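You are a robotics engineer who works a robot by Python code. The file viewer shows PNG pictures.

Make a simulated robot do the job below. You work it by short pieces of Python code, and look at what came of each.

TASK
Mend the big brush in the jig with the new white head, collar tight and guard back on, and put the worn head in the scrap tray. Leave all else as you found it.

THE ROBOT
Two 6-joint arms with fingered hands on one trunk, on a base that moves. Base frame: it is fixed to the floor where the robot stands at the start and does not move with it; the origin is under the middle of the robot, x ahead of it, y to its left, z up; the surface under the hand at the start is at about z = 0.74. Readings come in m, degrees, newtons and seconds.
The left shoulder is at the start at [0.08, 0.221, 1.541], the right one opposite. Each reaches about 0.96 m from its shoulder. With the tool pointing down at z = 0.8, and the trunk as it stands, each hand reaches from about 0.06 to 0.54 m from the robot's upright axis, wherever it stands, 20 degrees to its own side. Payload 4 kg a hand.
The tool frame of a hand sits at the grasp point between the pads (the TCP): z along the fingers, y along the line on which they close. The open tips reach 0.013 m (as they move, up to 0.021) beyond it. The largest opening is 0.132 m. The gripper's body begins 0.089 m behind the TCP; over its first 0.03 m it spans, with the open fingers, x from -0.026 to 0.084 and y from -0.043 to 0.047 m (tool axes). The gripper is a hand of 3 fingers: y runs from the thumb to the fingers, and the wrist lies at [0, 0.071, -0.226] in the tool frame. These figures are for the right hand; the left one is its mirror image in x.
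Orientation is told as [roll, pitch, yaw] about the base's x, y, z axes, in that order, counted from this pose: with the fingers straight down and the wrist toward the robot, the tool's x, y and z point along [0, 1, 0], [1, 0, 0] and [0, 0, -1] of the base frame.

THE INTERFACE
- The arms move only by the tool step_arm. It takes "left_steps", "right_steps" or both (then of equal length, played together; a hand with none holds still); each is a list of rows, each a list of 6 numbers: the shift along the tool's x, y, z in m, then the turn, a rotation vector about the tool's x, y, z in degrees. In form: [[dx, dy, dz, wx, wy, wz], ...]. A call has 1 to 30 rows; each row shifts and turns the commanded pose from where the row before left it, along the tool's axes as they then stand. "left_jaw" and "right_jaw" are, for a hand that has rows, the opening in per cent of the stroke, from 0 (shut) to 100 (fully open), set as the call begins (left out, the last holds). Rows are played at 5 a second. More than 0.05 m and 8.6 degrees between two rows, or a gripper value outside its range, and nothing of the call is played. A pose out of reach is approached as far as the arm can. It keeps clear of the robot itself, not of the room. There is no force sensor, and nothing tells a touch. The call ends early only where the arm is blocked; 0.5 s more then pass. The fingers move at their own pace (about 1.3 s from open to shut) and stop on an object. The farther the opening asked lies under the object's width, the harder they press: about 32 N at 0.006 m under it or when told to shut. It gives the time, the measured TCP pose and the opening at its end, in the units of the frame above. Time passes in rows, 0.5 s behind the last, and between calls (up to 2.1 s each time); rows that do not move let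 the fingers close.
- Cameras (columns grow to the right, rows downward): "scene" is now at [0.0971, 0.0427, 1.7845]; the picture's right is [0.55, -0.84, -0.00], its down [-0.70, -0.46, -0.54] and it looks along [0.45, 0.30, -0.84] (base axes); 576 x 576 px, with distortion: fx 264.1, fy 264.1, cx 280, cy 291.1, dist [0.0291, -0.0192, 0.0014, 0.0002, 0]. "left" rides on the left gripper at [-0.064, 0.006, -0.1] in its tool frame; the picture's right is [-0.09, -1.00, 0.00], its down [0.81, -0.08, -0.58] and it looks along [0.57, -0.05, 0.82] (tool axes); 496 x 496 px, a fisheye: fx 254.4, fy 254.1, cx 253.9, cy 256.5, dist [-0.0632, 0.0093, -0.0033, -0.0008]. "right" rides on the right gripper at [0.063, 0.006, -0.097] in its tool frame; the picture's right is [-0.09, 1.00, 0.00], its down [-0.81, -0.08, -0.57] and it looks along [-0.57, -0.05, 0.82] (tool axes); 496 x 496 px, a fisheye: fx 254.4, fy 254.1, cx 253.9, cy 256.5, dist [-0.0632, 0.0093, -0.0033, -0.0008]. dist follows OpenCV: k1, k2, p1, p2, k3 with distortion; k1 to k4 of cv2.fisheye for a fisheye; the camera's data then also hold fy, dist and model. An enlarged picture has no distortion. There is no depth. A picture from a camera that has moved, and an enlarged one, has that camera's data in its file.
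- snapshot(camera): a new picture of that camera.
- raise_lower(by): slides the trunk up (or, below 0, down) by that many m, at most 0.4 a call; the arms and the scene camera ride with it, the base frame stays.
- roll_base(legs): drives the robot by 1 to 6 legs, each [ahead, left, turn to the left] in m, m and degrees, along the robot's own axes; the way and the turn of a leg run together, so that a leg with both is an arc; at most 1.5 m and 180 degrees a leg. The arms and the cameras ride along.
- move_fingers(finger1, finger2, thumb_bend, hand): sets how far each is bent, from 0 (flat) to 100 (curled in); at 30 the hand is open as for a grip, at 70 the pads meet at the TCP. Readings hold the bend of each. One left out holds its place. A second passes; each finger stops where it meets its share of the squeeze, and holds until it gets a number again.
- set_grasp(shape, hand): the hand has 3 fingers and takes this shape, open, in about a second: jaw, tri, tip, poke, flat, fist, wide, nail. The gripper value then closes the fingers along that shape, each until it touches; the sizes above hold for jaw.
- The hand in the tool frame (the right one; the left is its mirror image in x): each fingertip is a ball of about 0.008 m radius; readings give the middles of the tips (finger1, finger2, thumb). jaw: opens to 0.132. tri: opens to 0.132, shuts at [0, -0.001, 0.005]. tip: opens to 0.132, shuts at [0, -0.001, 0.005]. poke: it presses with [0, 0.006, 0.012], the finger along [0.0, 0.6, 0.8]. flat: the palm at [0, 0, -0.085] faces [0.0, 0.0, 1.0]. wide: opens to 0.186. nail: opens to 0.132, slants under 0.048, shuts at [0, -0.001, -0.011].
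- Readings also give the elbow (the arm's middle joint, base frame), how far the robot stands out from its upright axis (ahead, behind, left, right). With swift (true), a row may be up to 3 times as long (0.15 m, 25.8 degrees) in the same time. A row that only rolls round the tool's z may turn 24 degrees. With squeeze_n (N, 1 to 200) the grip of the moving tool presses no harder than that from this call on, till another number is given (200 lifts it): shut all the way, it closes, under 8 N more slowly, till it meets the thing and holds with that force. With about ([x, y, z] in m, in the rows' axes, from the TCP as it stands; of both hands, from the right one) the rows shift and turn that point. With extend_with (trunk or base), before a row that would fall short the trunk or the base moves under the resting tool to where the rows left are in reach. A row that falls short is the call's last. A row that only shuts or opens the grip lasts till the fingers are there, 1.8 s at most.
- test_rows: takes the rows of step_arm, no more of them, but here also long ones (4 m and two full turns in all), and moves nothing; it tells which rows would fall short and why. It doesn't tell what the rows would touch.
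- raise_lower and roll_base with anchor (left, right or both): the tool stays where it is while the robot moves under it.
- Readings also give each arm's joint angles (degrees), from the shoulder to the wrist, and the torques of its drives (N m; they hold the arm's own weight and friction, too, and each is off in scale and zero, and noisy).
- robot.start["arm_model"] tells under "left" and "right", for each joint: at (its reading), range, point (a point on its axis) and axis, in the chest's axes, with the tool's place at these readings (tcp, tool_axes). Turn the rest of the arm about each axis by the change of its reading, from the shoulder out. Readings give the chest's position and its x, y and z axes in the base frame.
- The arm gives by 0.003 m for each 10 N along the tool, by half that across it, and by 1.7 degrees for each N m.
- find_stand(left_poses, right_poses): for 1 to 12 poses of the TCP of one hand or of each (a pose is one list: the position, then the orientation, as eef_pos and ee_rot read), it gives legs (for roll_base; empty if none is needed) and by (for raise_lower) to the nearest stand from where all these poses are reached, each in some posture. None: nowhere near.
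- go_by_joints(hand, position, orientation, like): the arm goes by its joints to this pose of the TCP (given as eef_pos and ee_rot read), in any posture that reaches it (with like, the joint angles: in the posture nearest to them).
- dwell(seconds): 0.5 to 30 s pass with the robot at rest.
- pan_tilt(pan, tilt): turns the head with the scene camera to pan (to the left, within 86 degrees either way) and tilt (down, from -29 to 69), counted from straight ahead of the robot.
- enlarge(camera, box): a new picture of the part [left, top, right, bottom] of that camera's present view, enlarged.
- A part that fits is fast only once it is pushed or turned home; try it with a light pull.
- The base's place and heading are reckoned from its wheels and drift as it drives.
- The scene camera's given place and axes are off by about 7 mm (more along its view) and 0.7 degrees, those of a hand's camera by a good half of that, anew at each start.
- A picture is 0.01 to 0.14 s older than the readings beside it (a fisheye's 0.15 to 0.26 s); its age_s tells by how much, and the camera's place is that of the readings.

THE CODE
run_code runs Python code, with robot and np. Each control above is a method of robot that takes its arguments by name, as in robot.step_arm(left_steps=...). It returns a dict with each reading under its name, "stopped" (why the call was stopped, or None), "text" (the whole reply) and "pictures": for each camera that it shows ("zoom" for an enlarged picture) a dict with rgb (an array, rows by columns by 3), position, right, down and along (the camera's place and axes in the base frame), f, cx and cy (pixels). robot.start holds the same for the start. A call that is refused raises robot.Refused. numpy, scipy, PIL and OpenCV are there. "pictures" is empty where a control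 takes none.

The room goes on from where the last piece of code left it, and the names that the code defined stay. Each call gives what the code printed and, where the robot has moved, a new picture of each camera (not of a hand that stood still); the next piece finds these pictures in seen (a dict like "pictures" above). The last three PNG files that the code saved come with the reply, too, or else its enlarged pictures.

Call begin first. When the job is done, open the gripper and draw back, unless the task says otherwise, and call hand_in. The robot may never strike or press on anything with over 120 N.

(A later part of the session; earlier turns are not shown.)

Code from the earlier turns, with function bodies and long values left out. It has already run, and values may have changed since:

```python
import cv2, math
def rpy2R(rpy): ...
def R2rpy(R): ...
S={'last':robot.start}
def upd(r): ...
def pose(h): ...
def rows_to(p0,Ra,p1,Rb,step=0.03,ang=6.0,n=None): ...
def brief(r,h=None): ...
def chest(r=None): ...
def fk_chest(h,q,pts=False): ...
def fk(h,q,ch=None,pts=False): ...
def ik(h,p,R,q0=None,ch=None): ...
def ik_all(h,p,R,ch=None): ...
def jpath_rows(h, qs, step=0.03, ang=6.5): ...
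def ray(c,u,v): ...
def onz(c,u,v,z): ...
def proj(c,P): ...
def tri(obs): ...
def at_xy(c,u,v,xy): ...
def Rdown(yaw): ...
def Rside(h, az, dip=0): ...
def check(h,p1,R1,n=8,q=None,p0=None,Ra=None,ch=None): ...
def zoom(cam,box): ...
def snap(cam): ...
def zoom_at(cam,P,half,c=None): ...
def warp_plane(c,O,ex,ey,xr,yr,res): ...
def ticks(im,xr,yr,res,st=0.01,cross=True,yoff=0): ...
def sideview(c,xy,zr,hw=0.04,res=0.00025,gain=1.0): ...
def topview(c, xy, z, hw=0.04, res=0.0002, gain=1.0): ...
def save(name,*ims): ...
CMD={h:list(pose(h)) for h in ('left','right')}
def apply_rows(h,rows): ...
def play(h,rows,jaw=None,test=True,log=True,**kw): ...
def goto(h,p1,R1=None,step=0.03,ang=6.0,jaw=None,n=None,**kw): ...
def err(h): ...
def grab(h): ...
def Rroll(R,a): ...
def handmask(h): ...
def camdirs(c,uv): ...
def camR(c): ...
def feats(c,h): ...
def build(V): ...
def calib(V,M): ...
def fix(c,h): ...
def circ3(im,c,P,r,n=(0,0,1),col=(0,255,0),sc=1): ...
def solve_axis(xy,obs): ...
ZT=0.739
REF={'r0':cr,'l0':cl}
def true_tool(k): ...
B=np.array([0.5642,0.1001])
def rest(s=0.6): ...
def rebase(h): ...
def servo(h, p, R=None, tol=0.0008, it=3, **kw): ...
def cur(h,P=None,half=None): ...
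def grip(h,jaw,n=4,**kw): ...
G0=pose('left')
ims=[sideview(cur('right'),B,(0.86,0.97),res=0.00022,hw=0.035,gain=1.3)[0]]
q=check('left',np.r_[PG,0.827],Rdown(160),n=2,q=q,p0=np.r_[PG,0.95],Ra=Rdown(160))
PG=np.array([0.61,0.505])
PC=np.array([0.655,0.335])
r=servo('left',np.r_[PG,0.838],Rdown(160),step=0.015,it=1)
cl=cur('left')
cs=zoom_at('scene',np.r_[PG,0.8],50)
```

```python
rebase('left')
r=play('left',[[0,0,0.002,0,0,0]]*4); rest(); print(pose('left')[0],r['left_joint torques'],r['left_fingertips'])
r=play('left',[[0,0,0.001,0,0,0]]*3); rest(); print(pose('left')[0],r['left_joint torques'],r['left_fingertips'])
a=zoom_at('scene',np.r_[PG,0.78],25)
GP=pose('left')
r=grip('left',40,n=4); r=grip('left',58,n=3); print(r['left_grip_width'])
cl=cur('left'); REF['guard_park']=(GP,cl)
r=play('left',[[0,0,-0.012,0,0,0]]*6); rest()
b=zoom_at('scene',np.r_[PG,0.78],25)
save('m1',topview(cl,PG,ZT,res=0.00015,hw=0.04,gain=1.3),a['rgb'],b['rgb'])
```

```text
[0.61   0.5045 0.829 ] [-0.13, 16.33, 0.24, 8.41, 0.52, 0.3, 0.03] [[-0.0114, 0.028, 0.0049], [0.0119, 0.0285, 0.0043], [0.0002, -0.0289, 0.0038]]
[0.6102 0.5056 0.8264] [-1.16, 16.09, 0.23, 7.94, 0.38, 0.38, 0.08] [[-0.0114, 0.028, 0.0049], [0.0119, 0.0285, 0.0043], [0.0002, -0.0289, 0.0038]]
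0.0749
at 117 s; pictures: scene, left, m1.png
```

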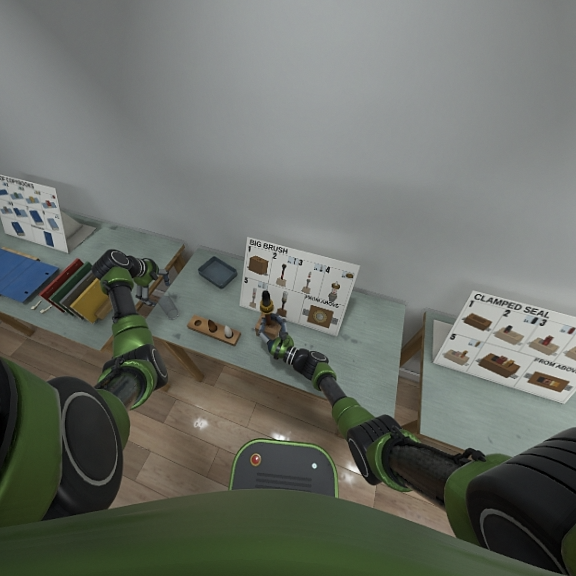

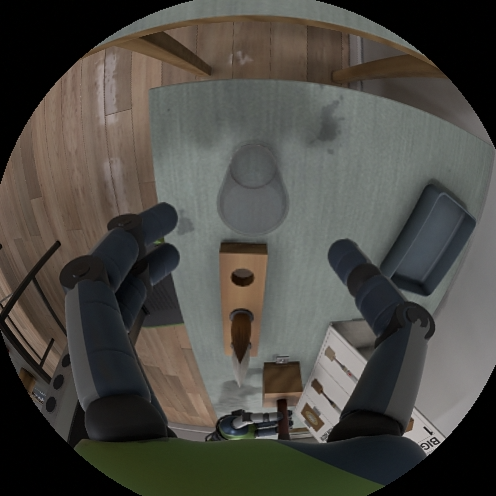

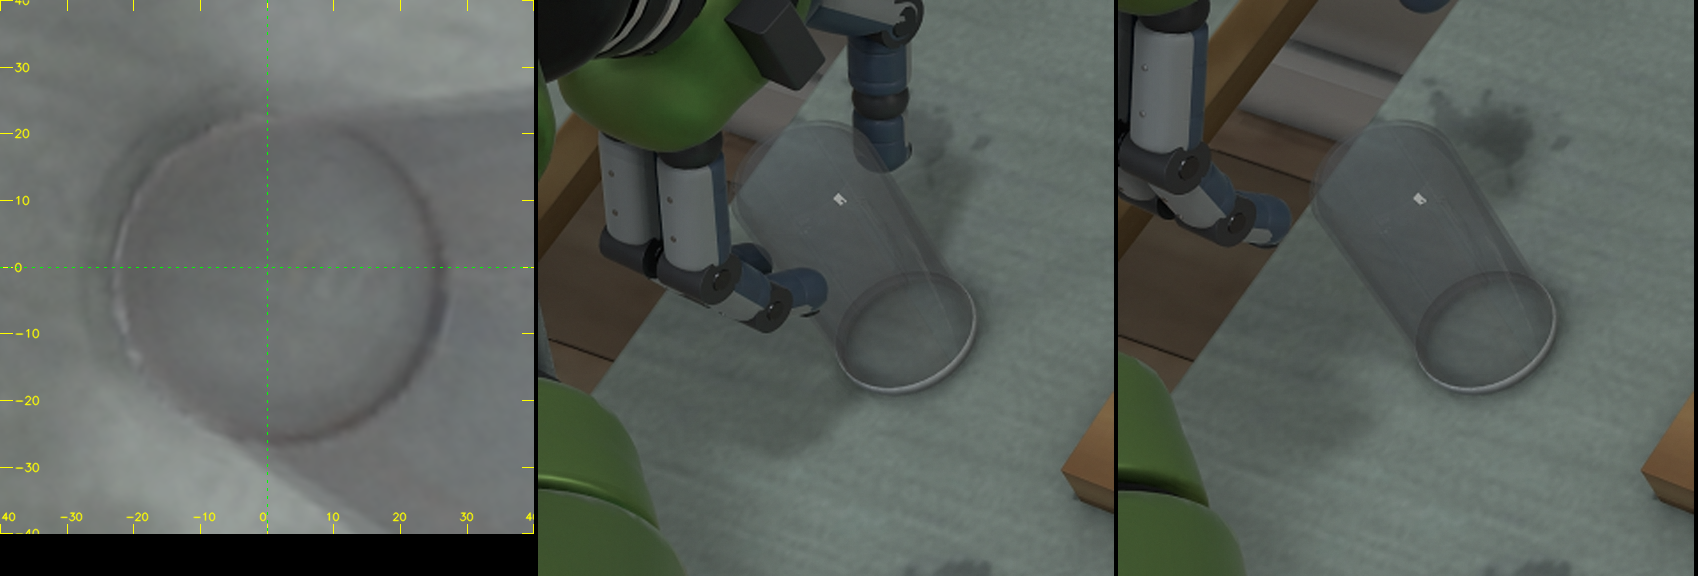

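```python
rebase('left')
r=goto('left',np.r_[0.59,0.38,1.03],Rdown(150))
r=goto('left',np.r_[0.57,0.2,1.07],Rdown(130))
r=goto('left',np.r_[B,1.06],Rdown(115),jaw=52); rest()
COLBOX=[150,0,330,180]
def colpic():
    c=fix(zoom('right',COLBOX),'right'); return c
REF['col0']=colpic()
CAMR=dict(REF['col0'])
def colview(c=None,zr=(0.912,0.972),res=0.0001):
    c=c or colpic(); d=dict(CAMR); d['rgb']=c['rgb']
    return sideview(d,B,zr,res=res,hw=0.03,gain=1.3)[0]
cl=cur('left',np.r_[B,0.96],60)
save('m1',colview(REF['col0']),topview(cl,B,0.953,res=0.0001,hw=0.03,gain=1.3))
r=goto('left',np.r_[B,1.0],Rdown(100),step=0.015)
r=servo('left',np.r_[B,0.951],Rdown(80),step=0.012,it=2); brief(r,'left'); print(r['text'])
```

```text
left pos [0.5642, 0.0991, 0.9511] rot [-0.1, -0.4, 80.1] w 0.0673 j [-6.2, 19.4, 0.0, 90.1, 41.7, -107.0, 99.8] tq [-0.36, 13.24, 0.14, 8.09, 0.53, 0.06, 0.11]
t 129.1 stopped None
time: 129.1
left_eef_pos: [0.5642, 0.0991, 0.9511]
left_ee_rot: [-0.1, -0.4, 80.1]
left_grip_width: 0.0673
left_shape: jaw
left_bend: [49.0, 50.0, 49.0]
left_fingertips: [[-0.0117, 0.0423, 0.0046], [0.0122, 0.0417, 0.0052], [0.0006, -0.0429, 0.0039]]
left_joint angles: [-6.2, 19.4, 0.0, 90.1, 41.7, -107.0, 99.8]
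left_joint torques: [-0.36, 13.24, 0.14, 8.09, 0.53, 0.06, 0.11]
left_elbow: [0.2394, 0.2051, 1.1018]
right_eef_pos: [0.5599, 0.1005, 0.848]
right_ee_rot: [89.8, 0.2, -59.8]
right_grip_width: 0.0169
right_shape: jaw
right_bend: [65.0, 65.0, 66.0]
right_fingertips: [[0.0114, 0.0159, 0.0043], [-0.012, 0.0168, 0.0041], [-0.0003, -0.0123, 0.0026]]
right_joint angles: [-24.6, 8.3, 0.0, 47.0, 119.3, -55.0, -44.0]
right_joint torques: [-2.52, 12.77, -0.02, 6.21, 0.02, -1.49, 0.03]
right_elbow: [0.1616, -0.1835, 1.0776]
trunk travel left (down, up): [-0.694, 0.146]
robot x, y, heading: [-0.0022, -0.0001, 0.0]
stands out: [0.655, 0.29, 0.3, 0.316]
chest position: [0.0049, -0.0006, 1.4414]
chest axes: [[1.0, 0.0, -0.0029], [0.0, 1.0, 0.0], [0.0029, 0.0, 1.0]]
head pan, tilt: [5.0, 54.9]
at 129 s; pictures: scene, left, m1.png
```

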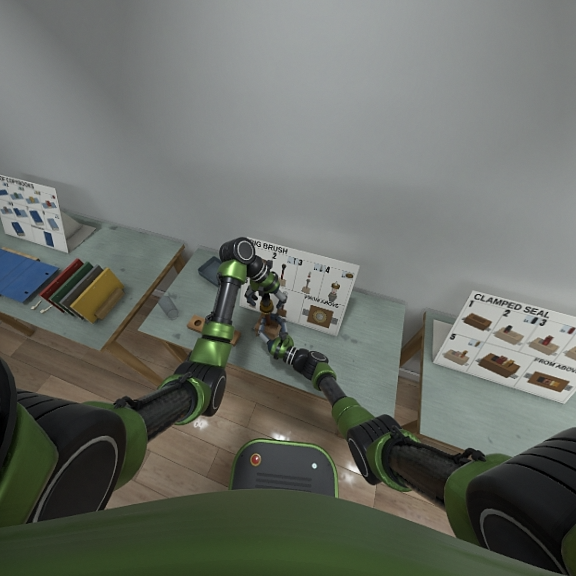

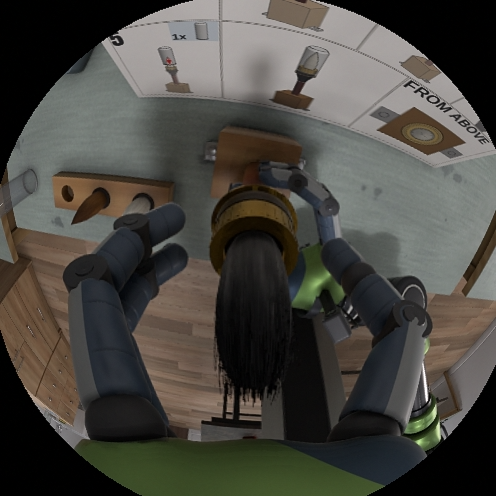

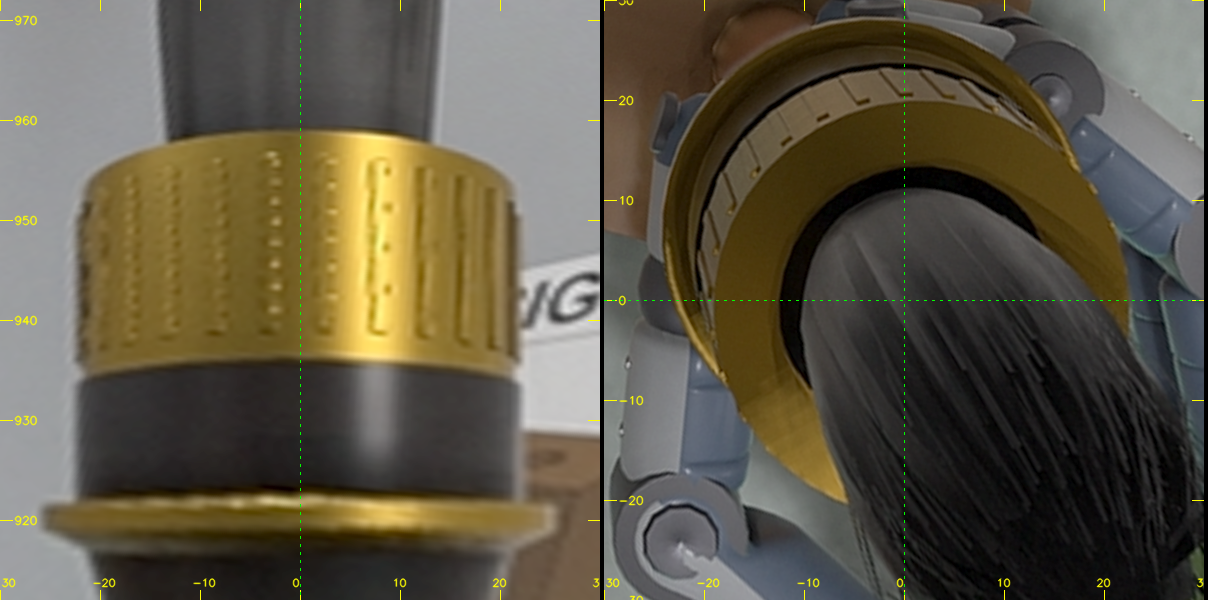

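```python
r=grip('left',36); r=grip('left',0,n=5,squeeze_n=200); print(r['left_grip_width'],r['left_fingertips']); brief(r,'left')
REF['collar_grasp']=(pose('left'),r['left_fingertips'],cur('left'))
ims=[colview(res=0.00013)]; full=[snap('right')['rgb']]
rebase('left')
for k in range(2):
    r=play('left',[[0,0,0,0,0,-2.5]]*5); r=rest(); print(pose('left')[0],r['left_ee_rot'],r['left_fingertips'],r['left_joint torques'],r['right_ee_rot'])
    ims.append(colview(res=0.00013)); full.append(snap('right')['rgb'])
save('m1',*ims); save('m2',*[cv2.resize(f[100:340,170:340],None,fx=2.5,fy=2.5,interpolation=cv2.INTER_CUBIC) for f in full])
```

```text
0.0337 [[-0.0117, 0.0234, 0.0057], [0.0116, 0.0246, 0.0055], [0.0003, -0.0253, 0.0028]]
left pos [0.5643, 0.0985, 0.9496] rot [-0.2, -0.5, 80.2] w 0.0337 j [-6.3, 19.4, 0.0, 90.1, 41.5, -106.8, 99.9] tq [0.83, 13.46, 0.17, 8.72, 0.21, -0.42, 0.16]
t 133.9 stopped None
[0.566  0.0979 0.9508] [0.4, -0.5, 92.0] [[-0.0117, 0.0234, 0.0057], [0.0116, 0.0263, 0.005], [-0.0001, -0.0236, 0.0034]] [-1.49, 13.18, 0.22, 8.33, 1.05, 0.64, 0.31] [89.8, 0.2, -59.8]
[0.566  0.0983 0.9508] [-0.1, -0.5, 104.9] [[-0.0117, 0.0234, 0.0057], [0.0122, 0.026, 0.0046], [-0.0001, -0.0236, 0.0034]] [-2.16, 11.65, -0.06, 8.38, 1.34, 0.22, 0.5] [89.8, 0.2, -59.8]
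at 138 s; pictures: scene, left, m1.png, m2.png
```

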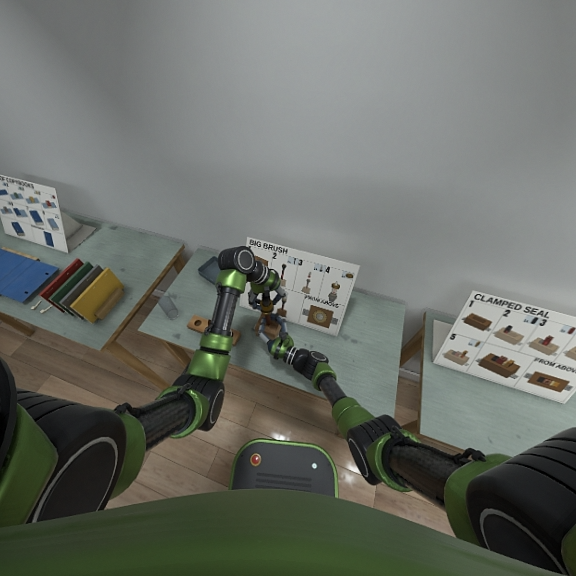

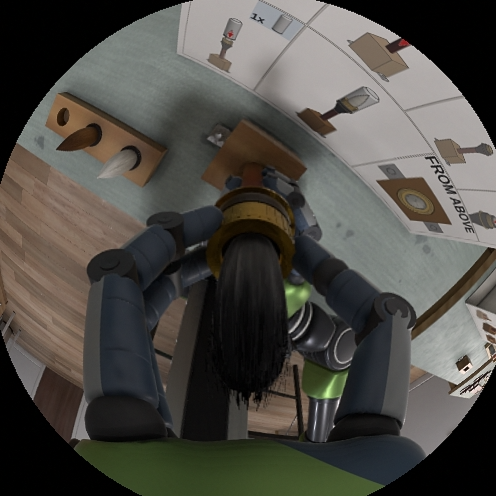

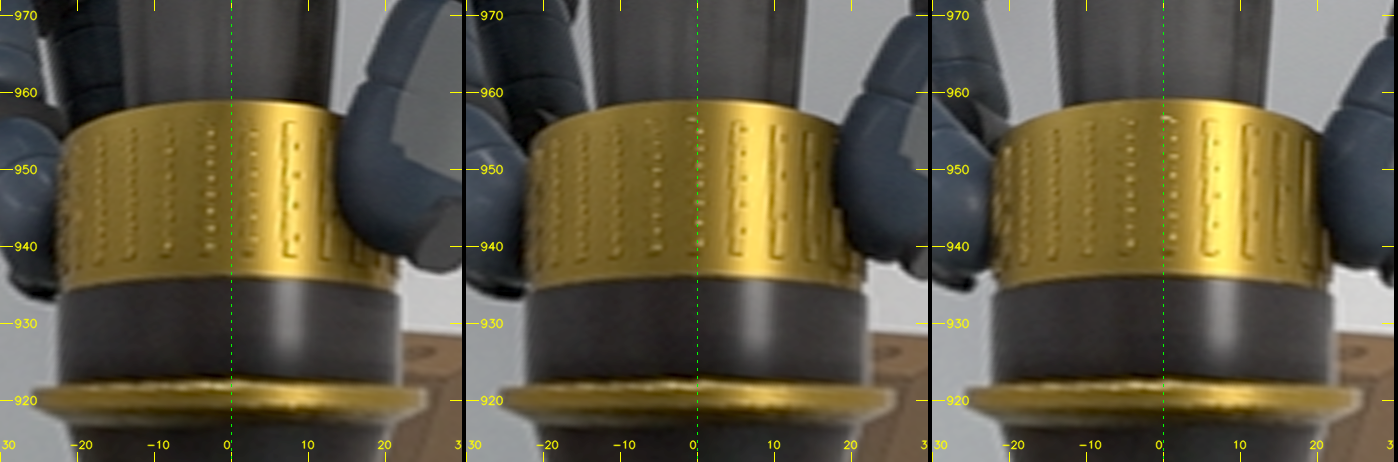

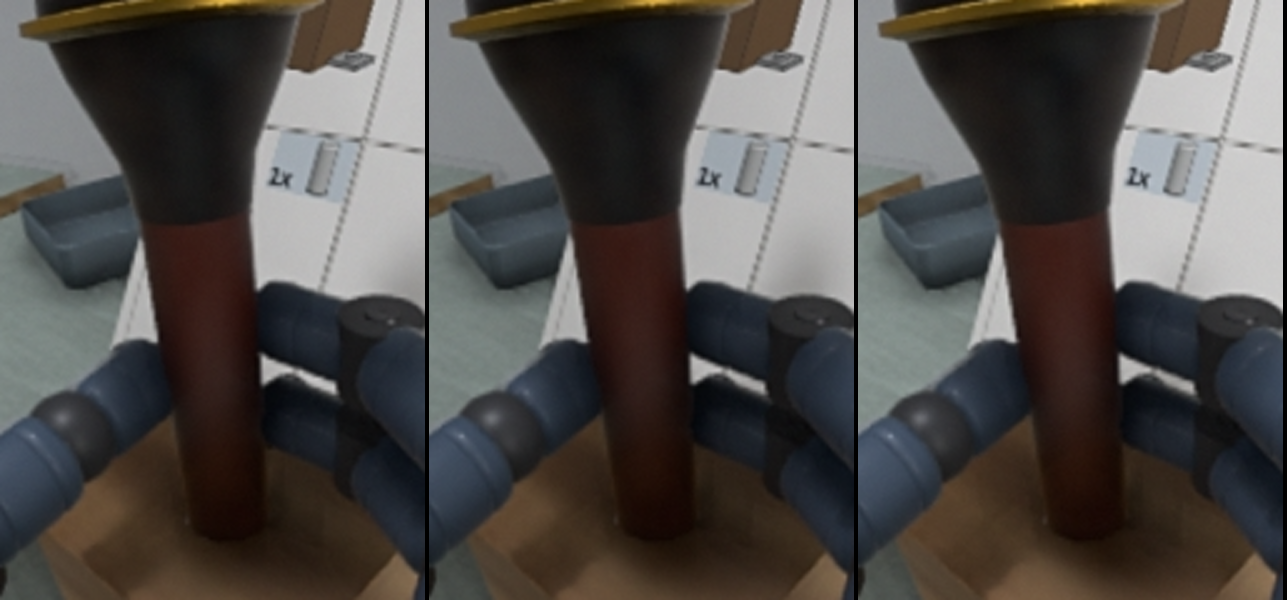

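```python
def crop(c,box,s=3,g=1.8):
    im=cv2.resize(c['rgb'][box[1]:box[3],box[0]:box[2]],None,fx=s,fy=s,interpolation=cv2.INTER_CUBIC)
    return np.clip(255*(im/255.)**(1/g),0,255).astype(np.uint8)
a=REF['collar_grasp'][2]; b=cur('left')
r=play('left',[[0,0,-0.00005,0,0,-3]]*8); r=rest(); print(pose('left')[0],r['left_ee_rot'],r['left_fingertips'],r['left_joint torques'],r['right_ee_rot'],r['right_joint torques'])
c=cur('left')
save('m1',*[crop(i,(185,170,325,420)) for i in (a,b,c)])
save('m2',colview(REF['col0']),colview())
```

```text
[0.5663 0.0988 0.9489] [0.0, -0.5, 129.2] [[-0.0117, 0.0234, 0.0057], [0.0123, 0.025, 0.0057], [-0.0001, -0.0236, 0.0034]] [-4.79, 11.25, 0.03, 9.13, 2.3, 0.12, 0.93] [89.8, 0.3, -59.9] [-3.39, 12.14, -0.48, 6.74, -0.26, -1.54, 0.05]
at 141 s; pictures: scene, left, m1.png, m2.png
```

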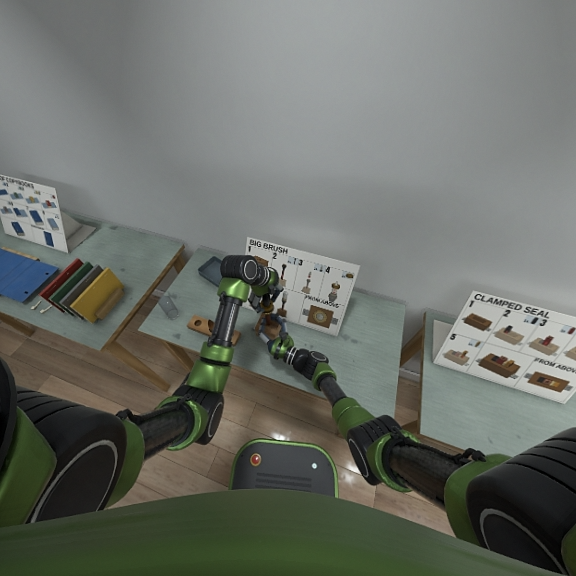

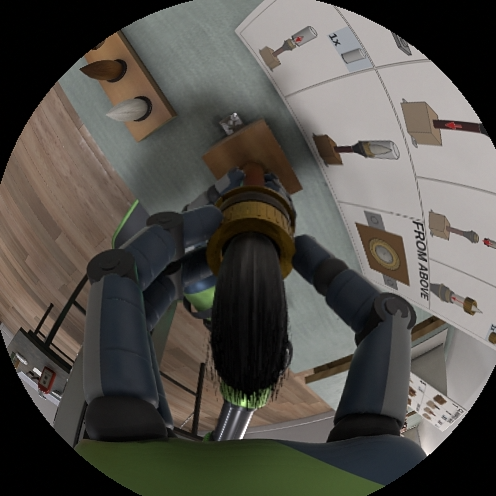

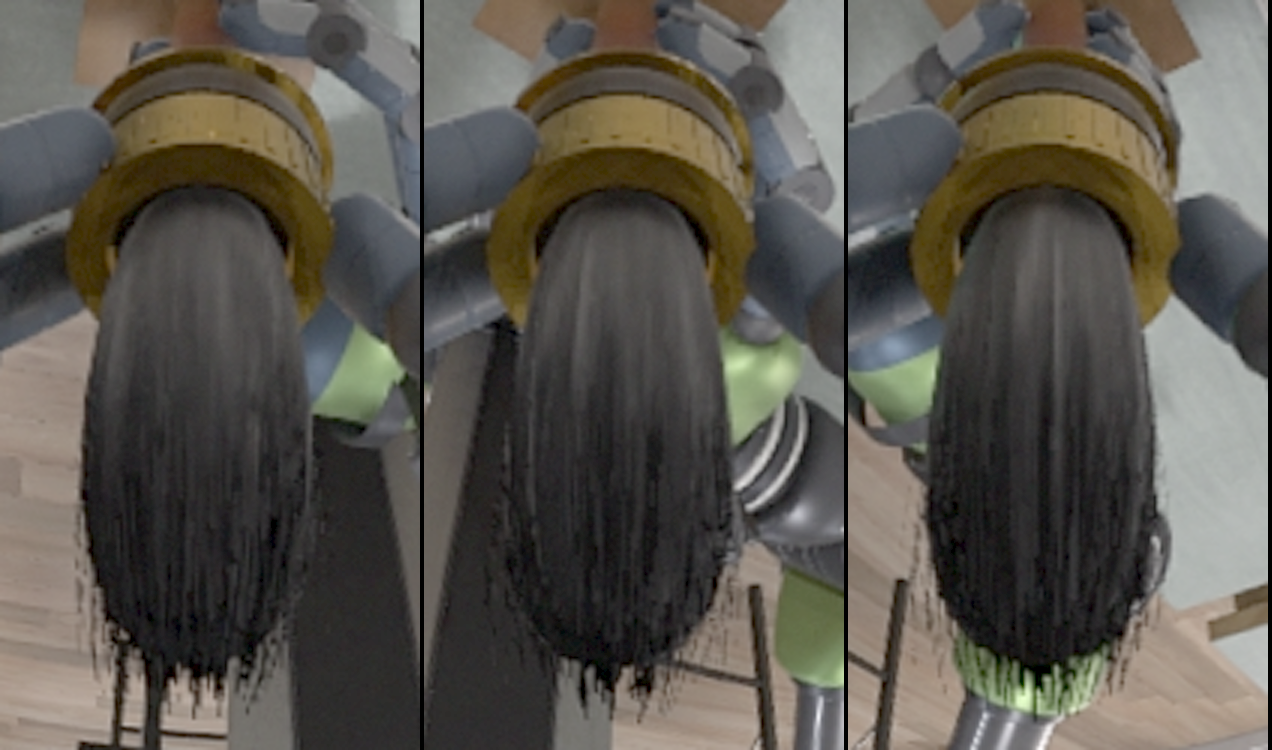

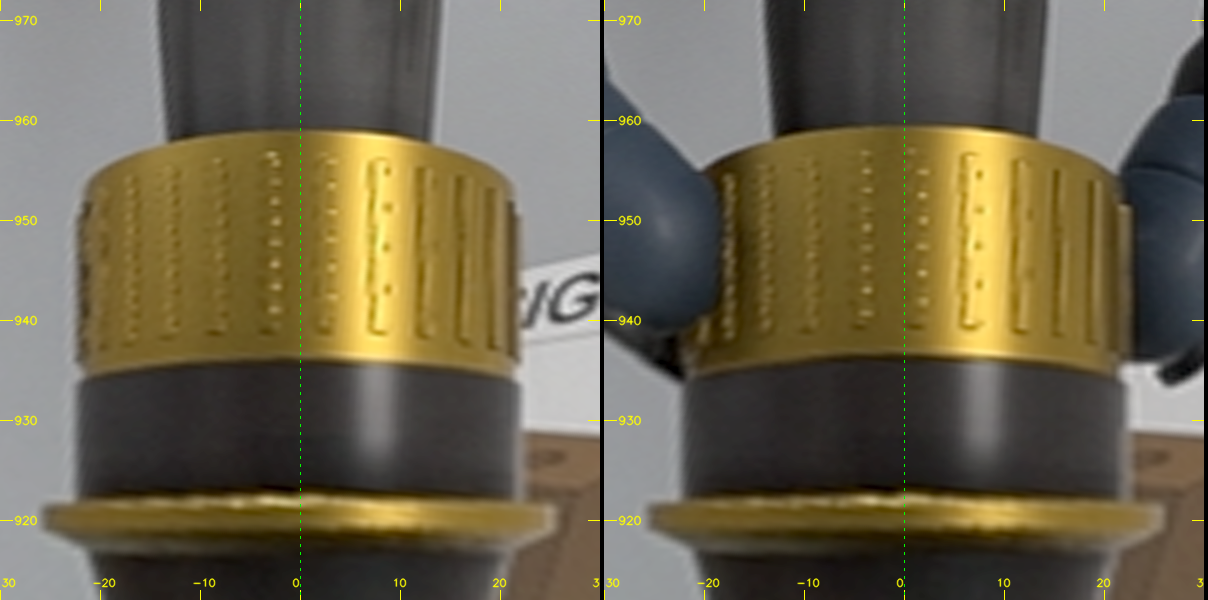

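```python
def coltop(c=None):
    c=c or colpic(); d=dict(CAMR); d['rgb']=c['rgb']
    dv=B-d['position'][:2]; dv/=np.linalg.norm(dv); ex=np.array([dv[1],-dv[0],0])
    O=np.r_[B-0.0213*dv,0]
    im=warp_plane(d,O,ex,[0,0,1],(-0.003,0.003),(0.915,0.968),0.00005).astype(float)
    y=(im[...,0]-im[...,2]).mean(1); zs=0.968-0.00005*np.arange(len(y))
    g=y>0.45*np.percentile(y,80); e=np.where(g[1:]!=g[:-1])[0]
    return np.round(zs[e]*1000,2)
print('tight',coltop(REF['col0']),'now',coltop())
def tq(): 
    r=S['last']; return r['left_joint torques']
TURN=49
r=play('left',rows_to(CMD['left'][0],CMD['left'][1],CMD['left'][0]+[0,0.0015,0.0004],Rdown(154),ang=4)); rest(); TURN+=25
print(TURN,pose('left')[0],S['last']['left_ee_rot'],tq(),coltop())
ims=[colview(res=0.00014)]
def stroke(y0,y1,z,dz,sq=200,off=(0,0),openj=46,ang=5):
    grip('left',openj,n=3)
    rebase('left'); goto('left',np.r_[B+off,z],Rdown(y0),ang=8); rest(0.5)
    pm,Rm=pose('left')
    if np.linalg.norm(pm-np.r_[B+off,z])>0.001: rebase('left'); goto('left',np.r_[B+off,z],Rdown(y0),n=1)
    grip('left',0,n=5,squeeze_n=sq); w=S['last']['left_grip_width']; t0=tq()
    goto('left',CMD['left'][0]+[0,0,dz],Rdown(y1),ang=ang); rest(0.5)
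    return w,t0
zc_=0.9515
for k in range(3):
    w,t0=stroke(74,154,zc_,0.0009,sq=25); zc_+=0.0007; TURN+=80
    print(TURN,w,pose('left')[0],S['last']['left_ee_rot'],t0,tq(),coltop()); ims.append(colview(res=0.00014))
save('m1',*ims)
```

```text
tight [951.2  932.7  922.05 918.85] now [951.55 933.   922.05 918.9 ]
74 [0.5657 0.1    0.9512] [0.2, -0.1, 153.9] [-3.23, 12.7, 0.13, 10.62, 1.52, 0.73, 0.66] [951.65 933.15 922.05 918.85]
154 0.0352 [0.5644 0.0996 0.9518] [-0.3, -0.2, 153.9] [0.27, 14.57, 0.16, 8.7, 0.38, 0.09, 0.11] [-1.6, 12.96, -0.04, 9.97, 0.74, 1.06, 0.34] [952.05 933.55 922.   918.85]
234 0.0351 [0.5653 0.1002 0.9537] [0.2, 0.0, 154.1] [0.77, 14.78, 0.05, 8.79, 0.22, -0.02, 0.12] [-1.83, 12.97, 0.04, 10.67, 0.88, 0.64, 0.45] [952.5  933.95 922.05 918.85]
314 0.0349 [0.5635 0.1007 0.9534] [0.2, -0.2, 154.1] [0.12, 15.29, 0.19, 9.0, 0.59, 0.13, 0.04] [1.31, 14.27, 0.07, 11.61, -0.63, 1.21, -0.22] [952.9  934.25 922.05 918.85]
at 183 s; pictures: scene, left, m1.png
```

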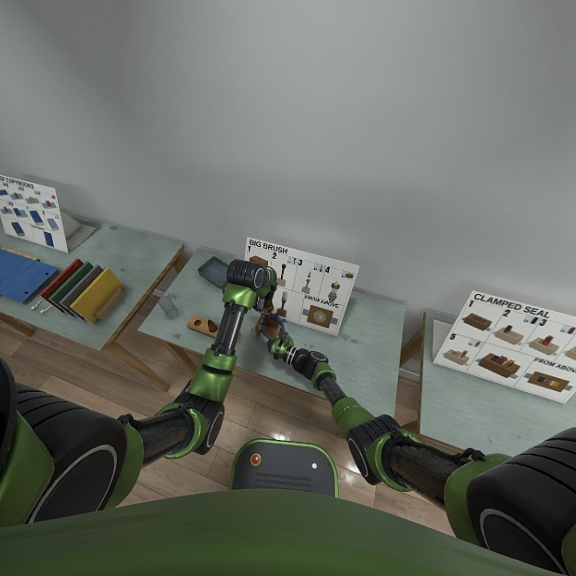

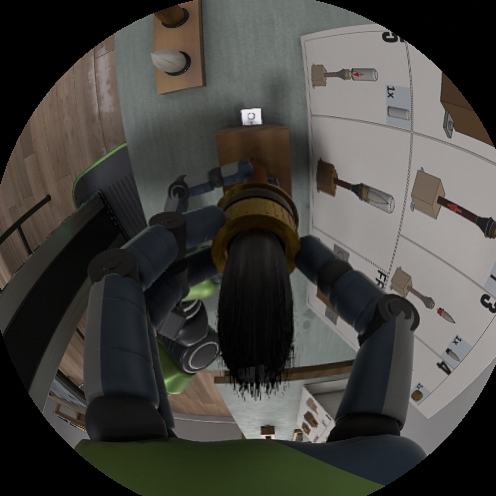

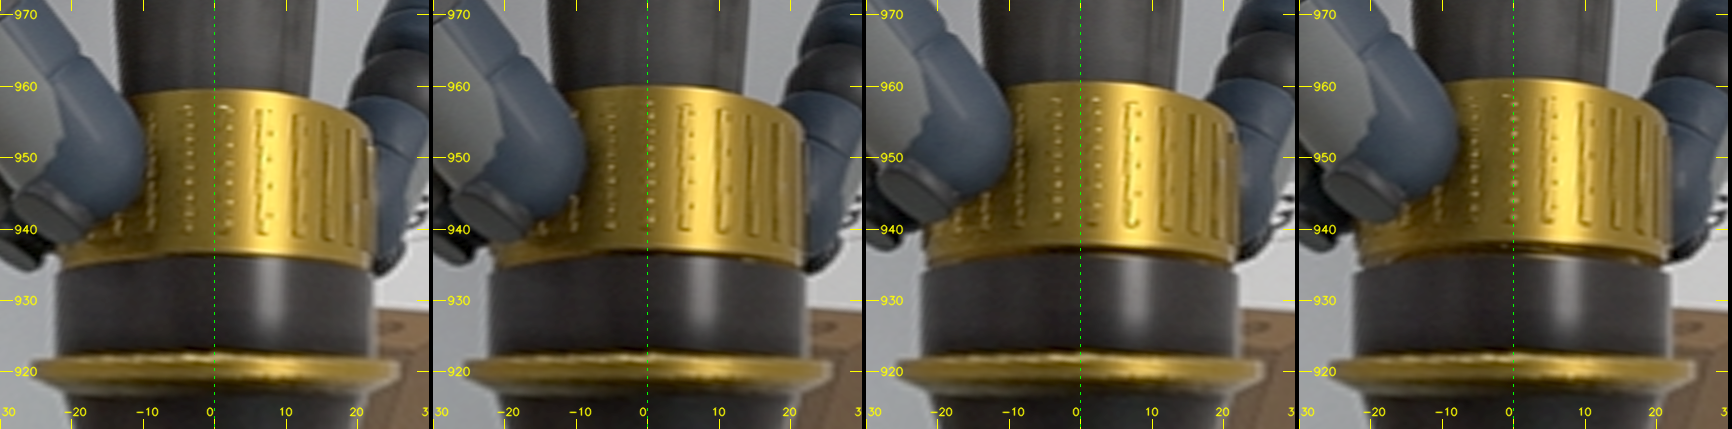

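```python
last=coltop()[0]; ims=[]
for k in range(6):
    zc_=last/1000-0.0005
    w,t0=stroke(74,154,zc_,0.0022,sq=22); TURN+=80
    ct=coltop(); print(TURN,w,pose('left')[0],S['last']['left_ee_rot'],t0,tq(),ct); ims.append(colview(res=0.00018))
    if ct[0]-last>0.8: print('free?'); break
    last=ct[0]
save('m1',*ims)
```

```text
394 0.0353 [0.5613 0.1001 0.9514] [-0.1, 0.2, 153.9] [-0.69, 14.34, 0.08, 8.43, 0.66, 0.27, 0.03] [1.05, 13.85, 0.2, 11.23, -0.47, 1.39, -0.17] [953.3  934.65 922.05 918.85]
474 0.0341 [0.5639 0.0997 0.9526] [0.1, -0.2, 153.9] [1.07, 13.89, 0.17, 8.42, 0.08, -0.32, 0.17] [-0.41, 13.79, 0.05, 10.96, 0.3, 0.96, 0.12] [953.85 935.2  922.05 918.9 ]
554 0.034 [0.5647 0.1007 0.9529] [0.0, 0.0, 154.1] [-0.19, 14.32, 0.12, 8.31, 0.54, 0.06, 0.13] [0.5, 14.72, 0.05, 10.46, -0.2, 2.02, -0.12] [954.15 935.55 934.7  933.45 933.3  932.95 922.05 918.8 ]
634 0.0354 [0.5633 0.0997 0.9536] [-0.1, -0.2, 154.0] [-0.42, 14.61, 0.03, 8.54, 0.56, 0.22, 0.04] [1.65, 13.48, 0.17, 10.46, -0.69, 1.11, -0.22] [954.65 936.   934.95 933.4  933.35 932.9  922.05 918.8 ]
714 0.0347 [0.5646 0.1    0.9547] [-0.2, 0.0, 154.1] [-0.08, 13.83, 0.0, 8.32, 0.46, -0.12, 0.12] [-0.99, 12.6, 0.23, 10.82, 0.44, 0.43, 0.31] [955.15 936.55 935.1  933.5  922.05 918.9 ]
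794 0.0339 [0.5646 0.0992 0.9544] [0.1, 0.0, 154.1] [1.02, 14.85, 0.04, 8.79, 0.13, -0.03, 0.12] [0.74, 11.17, 0.01, 9.77, -0.35, 0.13, -0.04] [955.6  936.9  936.   935.5  935.2  932.95 922.05 918.85]
at 262 s; pictures: scene
```

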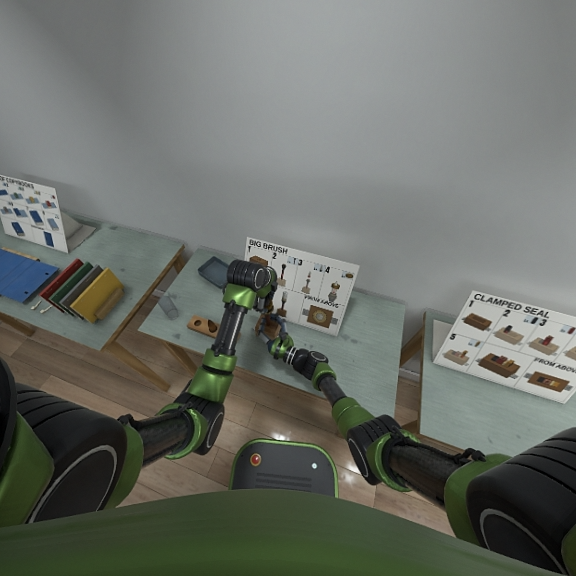

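```python
ims=[colview(res=0.00014)]
for k in range(4):
    zc_=last/1000-0.0005
    w,t0=stroke(74,154,zc_,0.0025,sq=22); TURN+=80
    ct=coltop(); print(TURN,w,pose('left')[0],S['last']['left_ee_rot'],t0,tq(),ct); ims.append(colview(res=0.00014))
    if ct[0]-last>0.8: print('free?'); break
    last=ct[0]
save('m4',*ims[-4:])
```

```text
874 0.0349 [0.5648 0.0999 0.9536] [0.2, -0.3, 153.8] [0.82, 14.69, 0.1, 8.67, 0.11, 0.12, 0.08] [-0.51, 12.21, 0.07, 10.32, 0.17, 0.31, 0.19] [956.05 937.4  936.25 935.45 935.25 933.4  933.35 933.05 922.05 918.9 ]
954 0.0348 [0.5639 0.0995 0.9559] [0.1, -0.3, 154.0] [0.27, 13.78, 0.17, 8.37, 0.41, -0.54, 0.3] [-0.56, 13.76, -0.02, 10.6, 0.34, 0.96, 0.15] [956.5  937.8  936.85 935.4  935.25 933.45 933.35 933.   922.05 918.85]
1034 0.0332 [0.5637 0.0998 0.9554] [-0.1, 0.2, 153.8] [1.36, 14.71, 0.15, 8.74, -0.05, 0.05, 0.08] [0.96, 11.88, 0.07, 10.98, -0.48, 0.04, -0.07] [956.95 938.3  937.9  937.65 937.   932.95 922.05 918.9 ]
1114 0.0357 [0.5627 0.1002 0.9575] [0.0, 0.1, 154.0] [-0.71, 14.59, 0.16, 8.78, 0.67, 0.24, 0.05] [1.41, 11.58, 0.11, 9.42, -0.61, 0.95, -0.21] [958.   939.5  938.85 932.85 922.   918.85]
free?
at 315 s; pictures: scene, left, m4.png
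```

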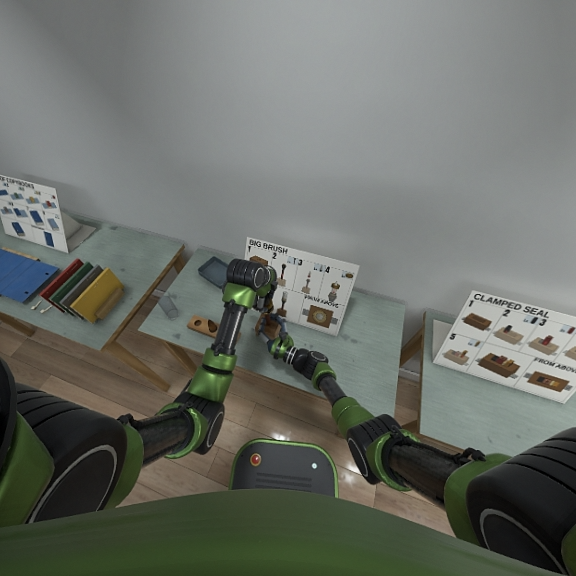

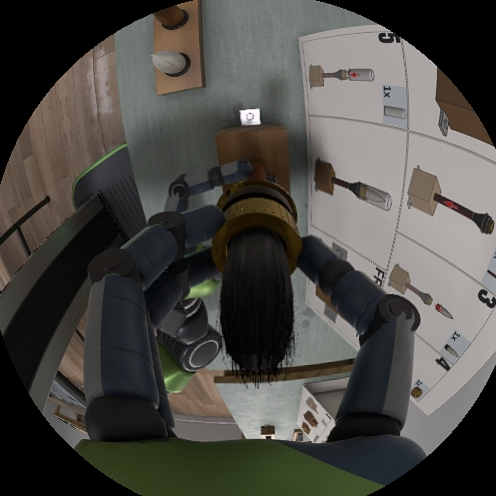

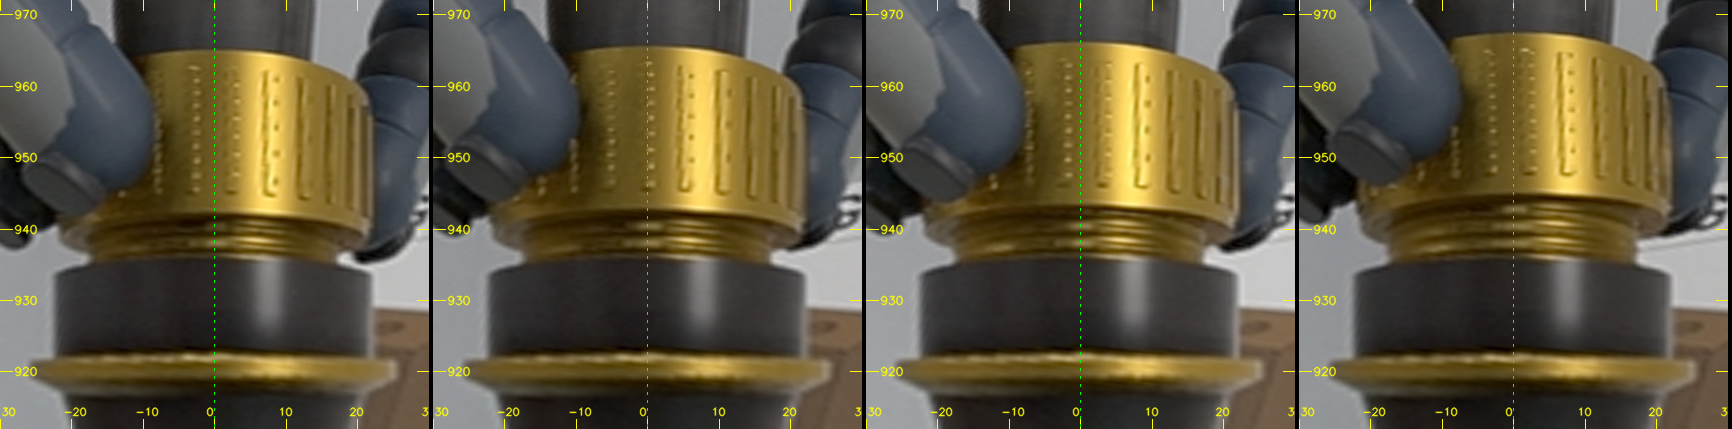

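```python
ims=[]
r=goto('left',CMD['left'][0]+[0.0003,0.0003,0.003],n=3); rest(); print(pose('left')[0],tq(),coltop()); ims.append(colview(res=0.00014))
r=goto('left',CMD['left'][0]+[0,0,0.004],n=4); rest(); print(pose('left')[0],tq(),coltop()); ims.append(colview(res=0.00014))
r=goto('left',CMD['left'][0]+[0,0,0.006],n=4); rest(); print(pose('left')[0],tq(),coltop()); ims.append(colview(res=0.00014))
save('m1',*ims)
REF['collar_inhand']=(pose('left'),S['last']['left_fingertips'],cur('left'))
```

```text
[0.563  0.1008 0.9618] [0.33, 11.32, 0.06, 8.69, -0.16, 0.6, -0.03] [961.15 942.7  941.85 933.5  922.   918.95]
[0.5636 0.1022 0.9654] [-0.15, 11.63, 0.21, 9.07, -0.04, 0.75, 0.03] [964.6  946.65 941.85 933.35 933.25 933.05 922.   918.9 ]
[0.5634 0.102  0.9717] [-0.15, 11.36, 0.29, 8.56, 0.12, 0.54, 0.11] [952.   942.   933.45 921.95 919.  ]
at 320 s; pictures: scene, left, m1.png
```

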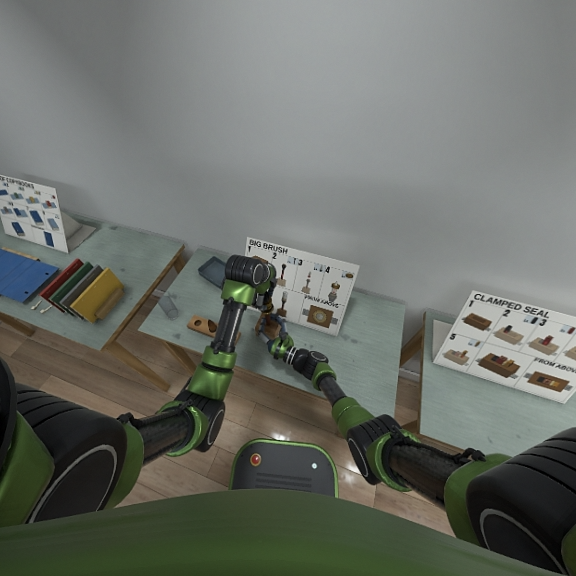

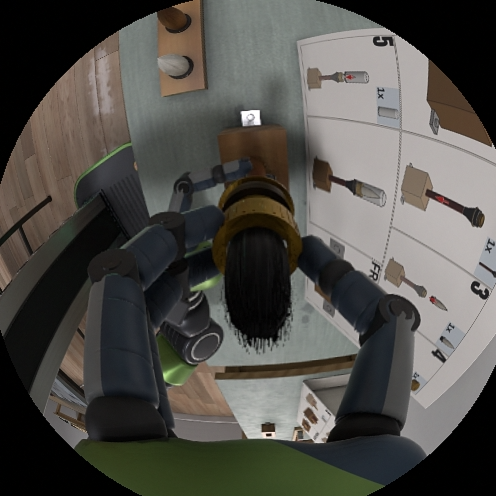

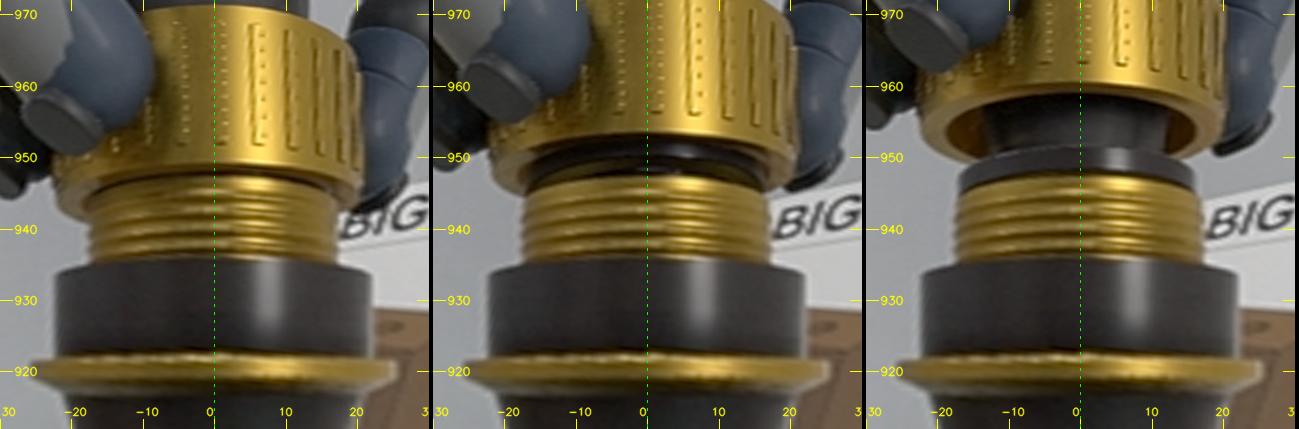

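```python
REF['head_seated']=colpic()
ims=[]
r=goto('left',CMD['left'][0]+[0.0005,-0.001,0.006],n=4); rest(); print(pose('left')[0],tq()); ims.append(colview(res=0.00014))
r=goto('left',CMD['left'][0]+[0,0,0.015],n=6); rest(); print(pose('left')[0],tq()); ims.append(colview(res=0.00014))
r=goto('left',CMD['left'][0]+[0,0,0.02],n=6); rest(); print(pose('left')[0],tq()); ims.append(colview(res=0.00014))
save('m1',*ims)
```

```text
[0.5642 0.1007 0.9776] [-0.41, 11.45, 0.02, 8.53, 0.07, 0.55, 0.1]
[0.5638 0.0995 0.9918] [-0.54, 11.59, -0.14, 8.29, 0.12, 0.56, 0.09]
[0.5637 0.0999 1.0117] [-0.46, 11.64, -0.03, 8.23, 0.11, 0.54, 0.08]
at 326 s; pictures: scene, left, m1.png
```

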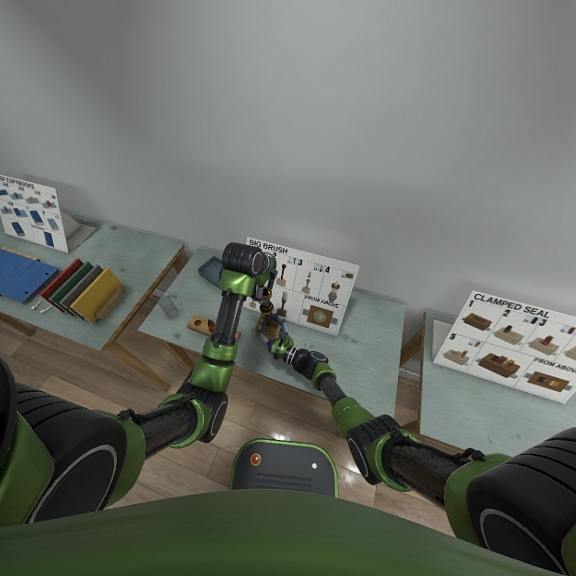

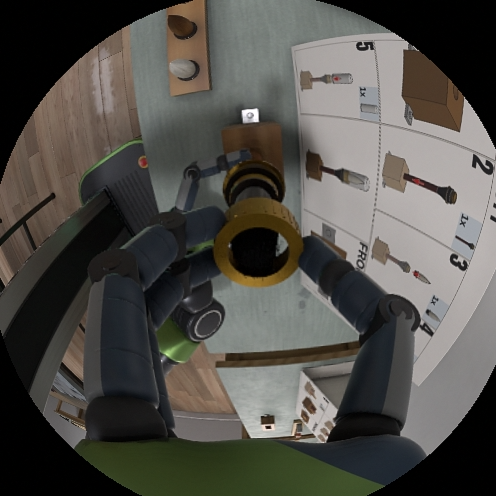

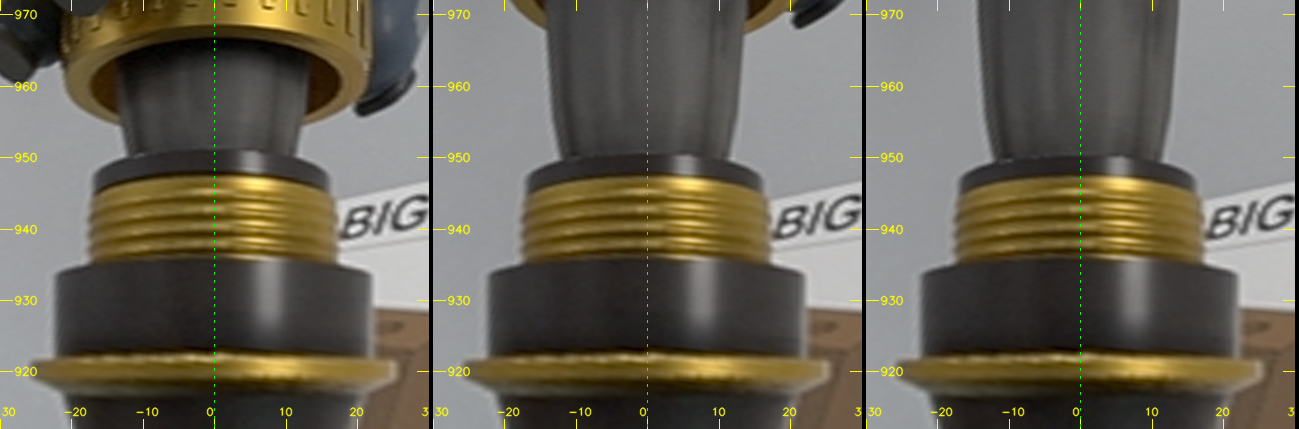

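```python
REF['head_seated']=colpic()
r=goto('left',CMD['left'][0]+[0,0,0.055],step=0.008); rest(); rebase('left')
r=goto('left',np.r_[0.60,0.25,1.05],Rdown(162),step=0.025)
r=goto('left',np.r_[PC,0.92],Rdown(165),step=0.025)
r=servo('left',np.r_[PC,0.80],Rdown(165),step=0.015,it=0); brief(r,'left')
cs=zoom_at('scene',np.r_[PC,0.8],45)
```

```text
left pos [0.6575, 0.3345, 0.797] rot [-0.4, 0.2, 165.0] w 0.0347 j [14.4, 24.3, 0.0, 56.8, 25.2, -47.2, 138.7] tq [-0.35, 15.01, 0.03, 8.72, 0.27, 0.39, 0.13]
t 335.5 stopped None
at 336 s; pictures: scene, left, 495_zoom.png, 507_zoom.png
```

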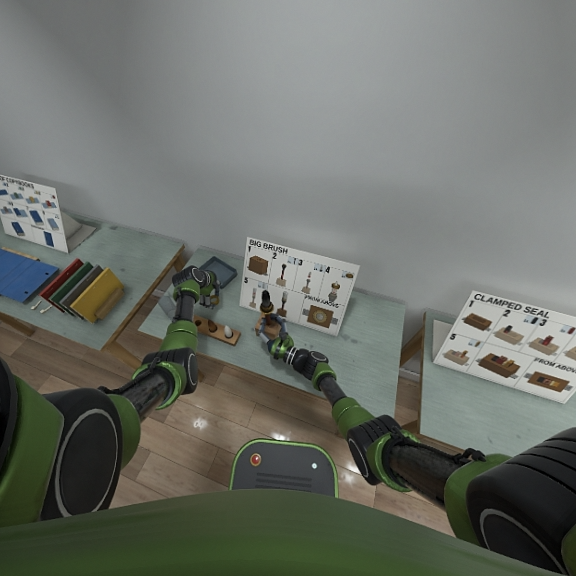

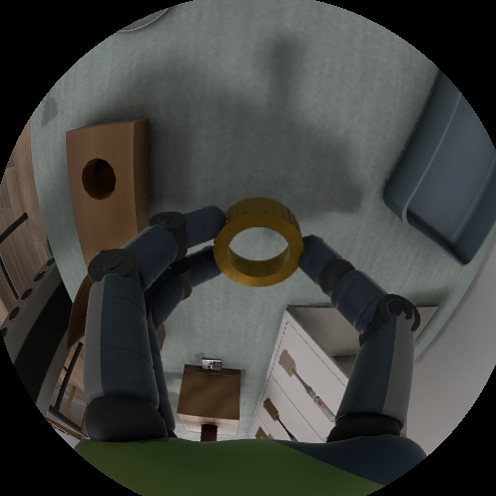

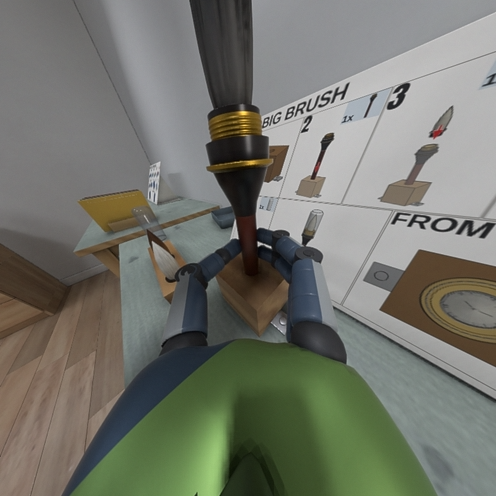

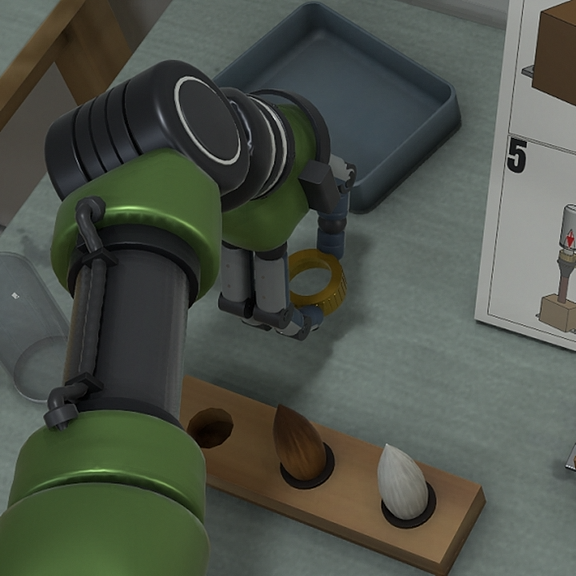

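```python
r=servo('left',np.r_[PC,0.764],Rdown(165),step=0.006,it=1); print(pose('left')[0],tq())
rebase('left'); z=pose('left')[0][2]
r=play('left',[[0,0,(z-0.7567)/5,0,0,0]]*5); rest(); print(pose('left')[0],tq())
CP=pose('left'); a=cur('left')
r=grip('left',34,n=4); r=grip('left',46,n=3)
cl=cur('left'); REF['collar_park']=(CP,cl)
r=play('left',[[0,0,-0.01,0,0,0]]*6); rest()
c2=cur('left',np.r_[PC,0.75],60)
save('m1',topview(a,PC,ZT+0.0185,res=0.00012,hw=0.03,gain=1.4),topview(cl,PC,ZT+0.0185,res=0.00012,hw=0.03,gain=1.4),topview(c2,PC,ZT+0.0185,res=0.00012,hw=0.03,gain=1.4))
```

```text
[0.654  0.3351 0.7624] [-0.36, 15.63, 0.26, 8.29, 0.27, 0.36, 0.09]
[0.6539 0.3365 0.7561] [-0.44, 16.1, 0.26, 8.47, 0.25, 0.34, 0.11]
at 347 s; pictures: scene, left, m1.png
```

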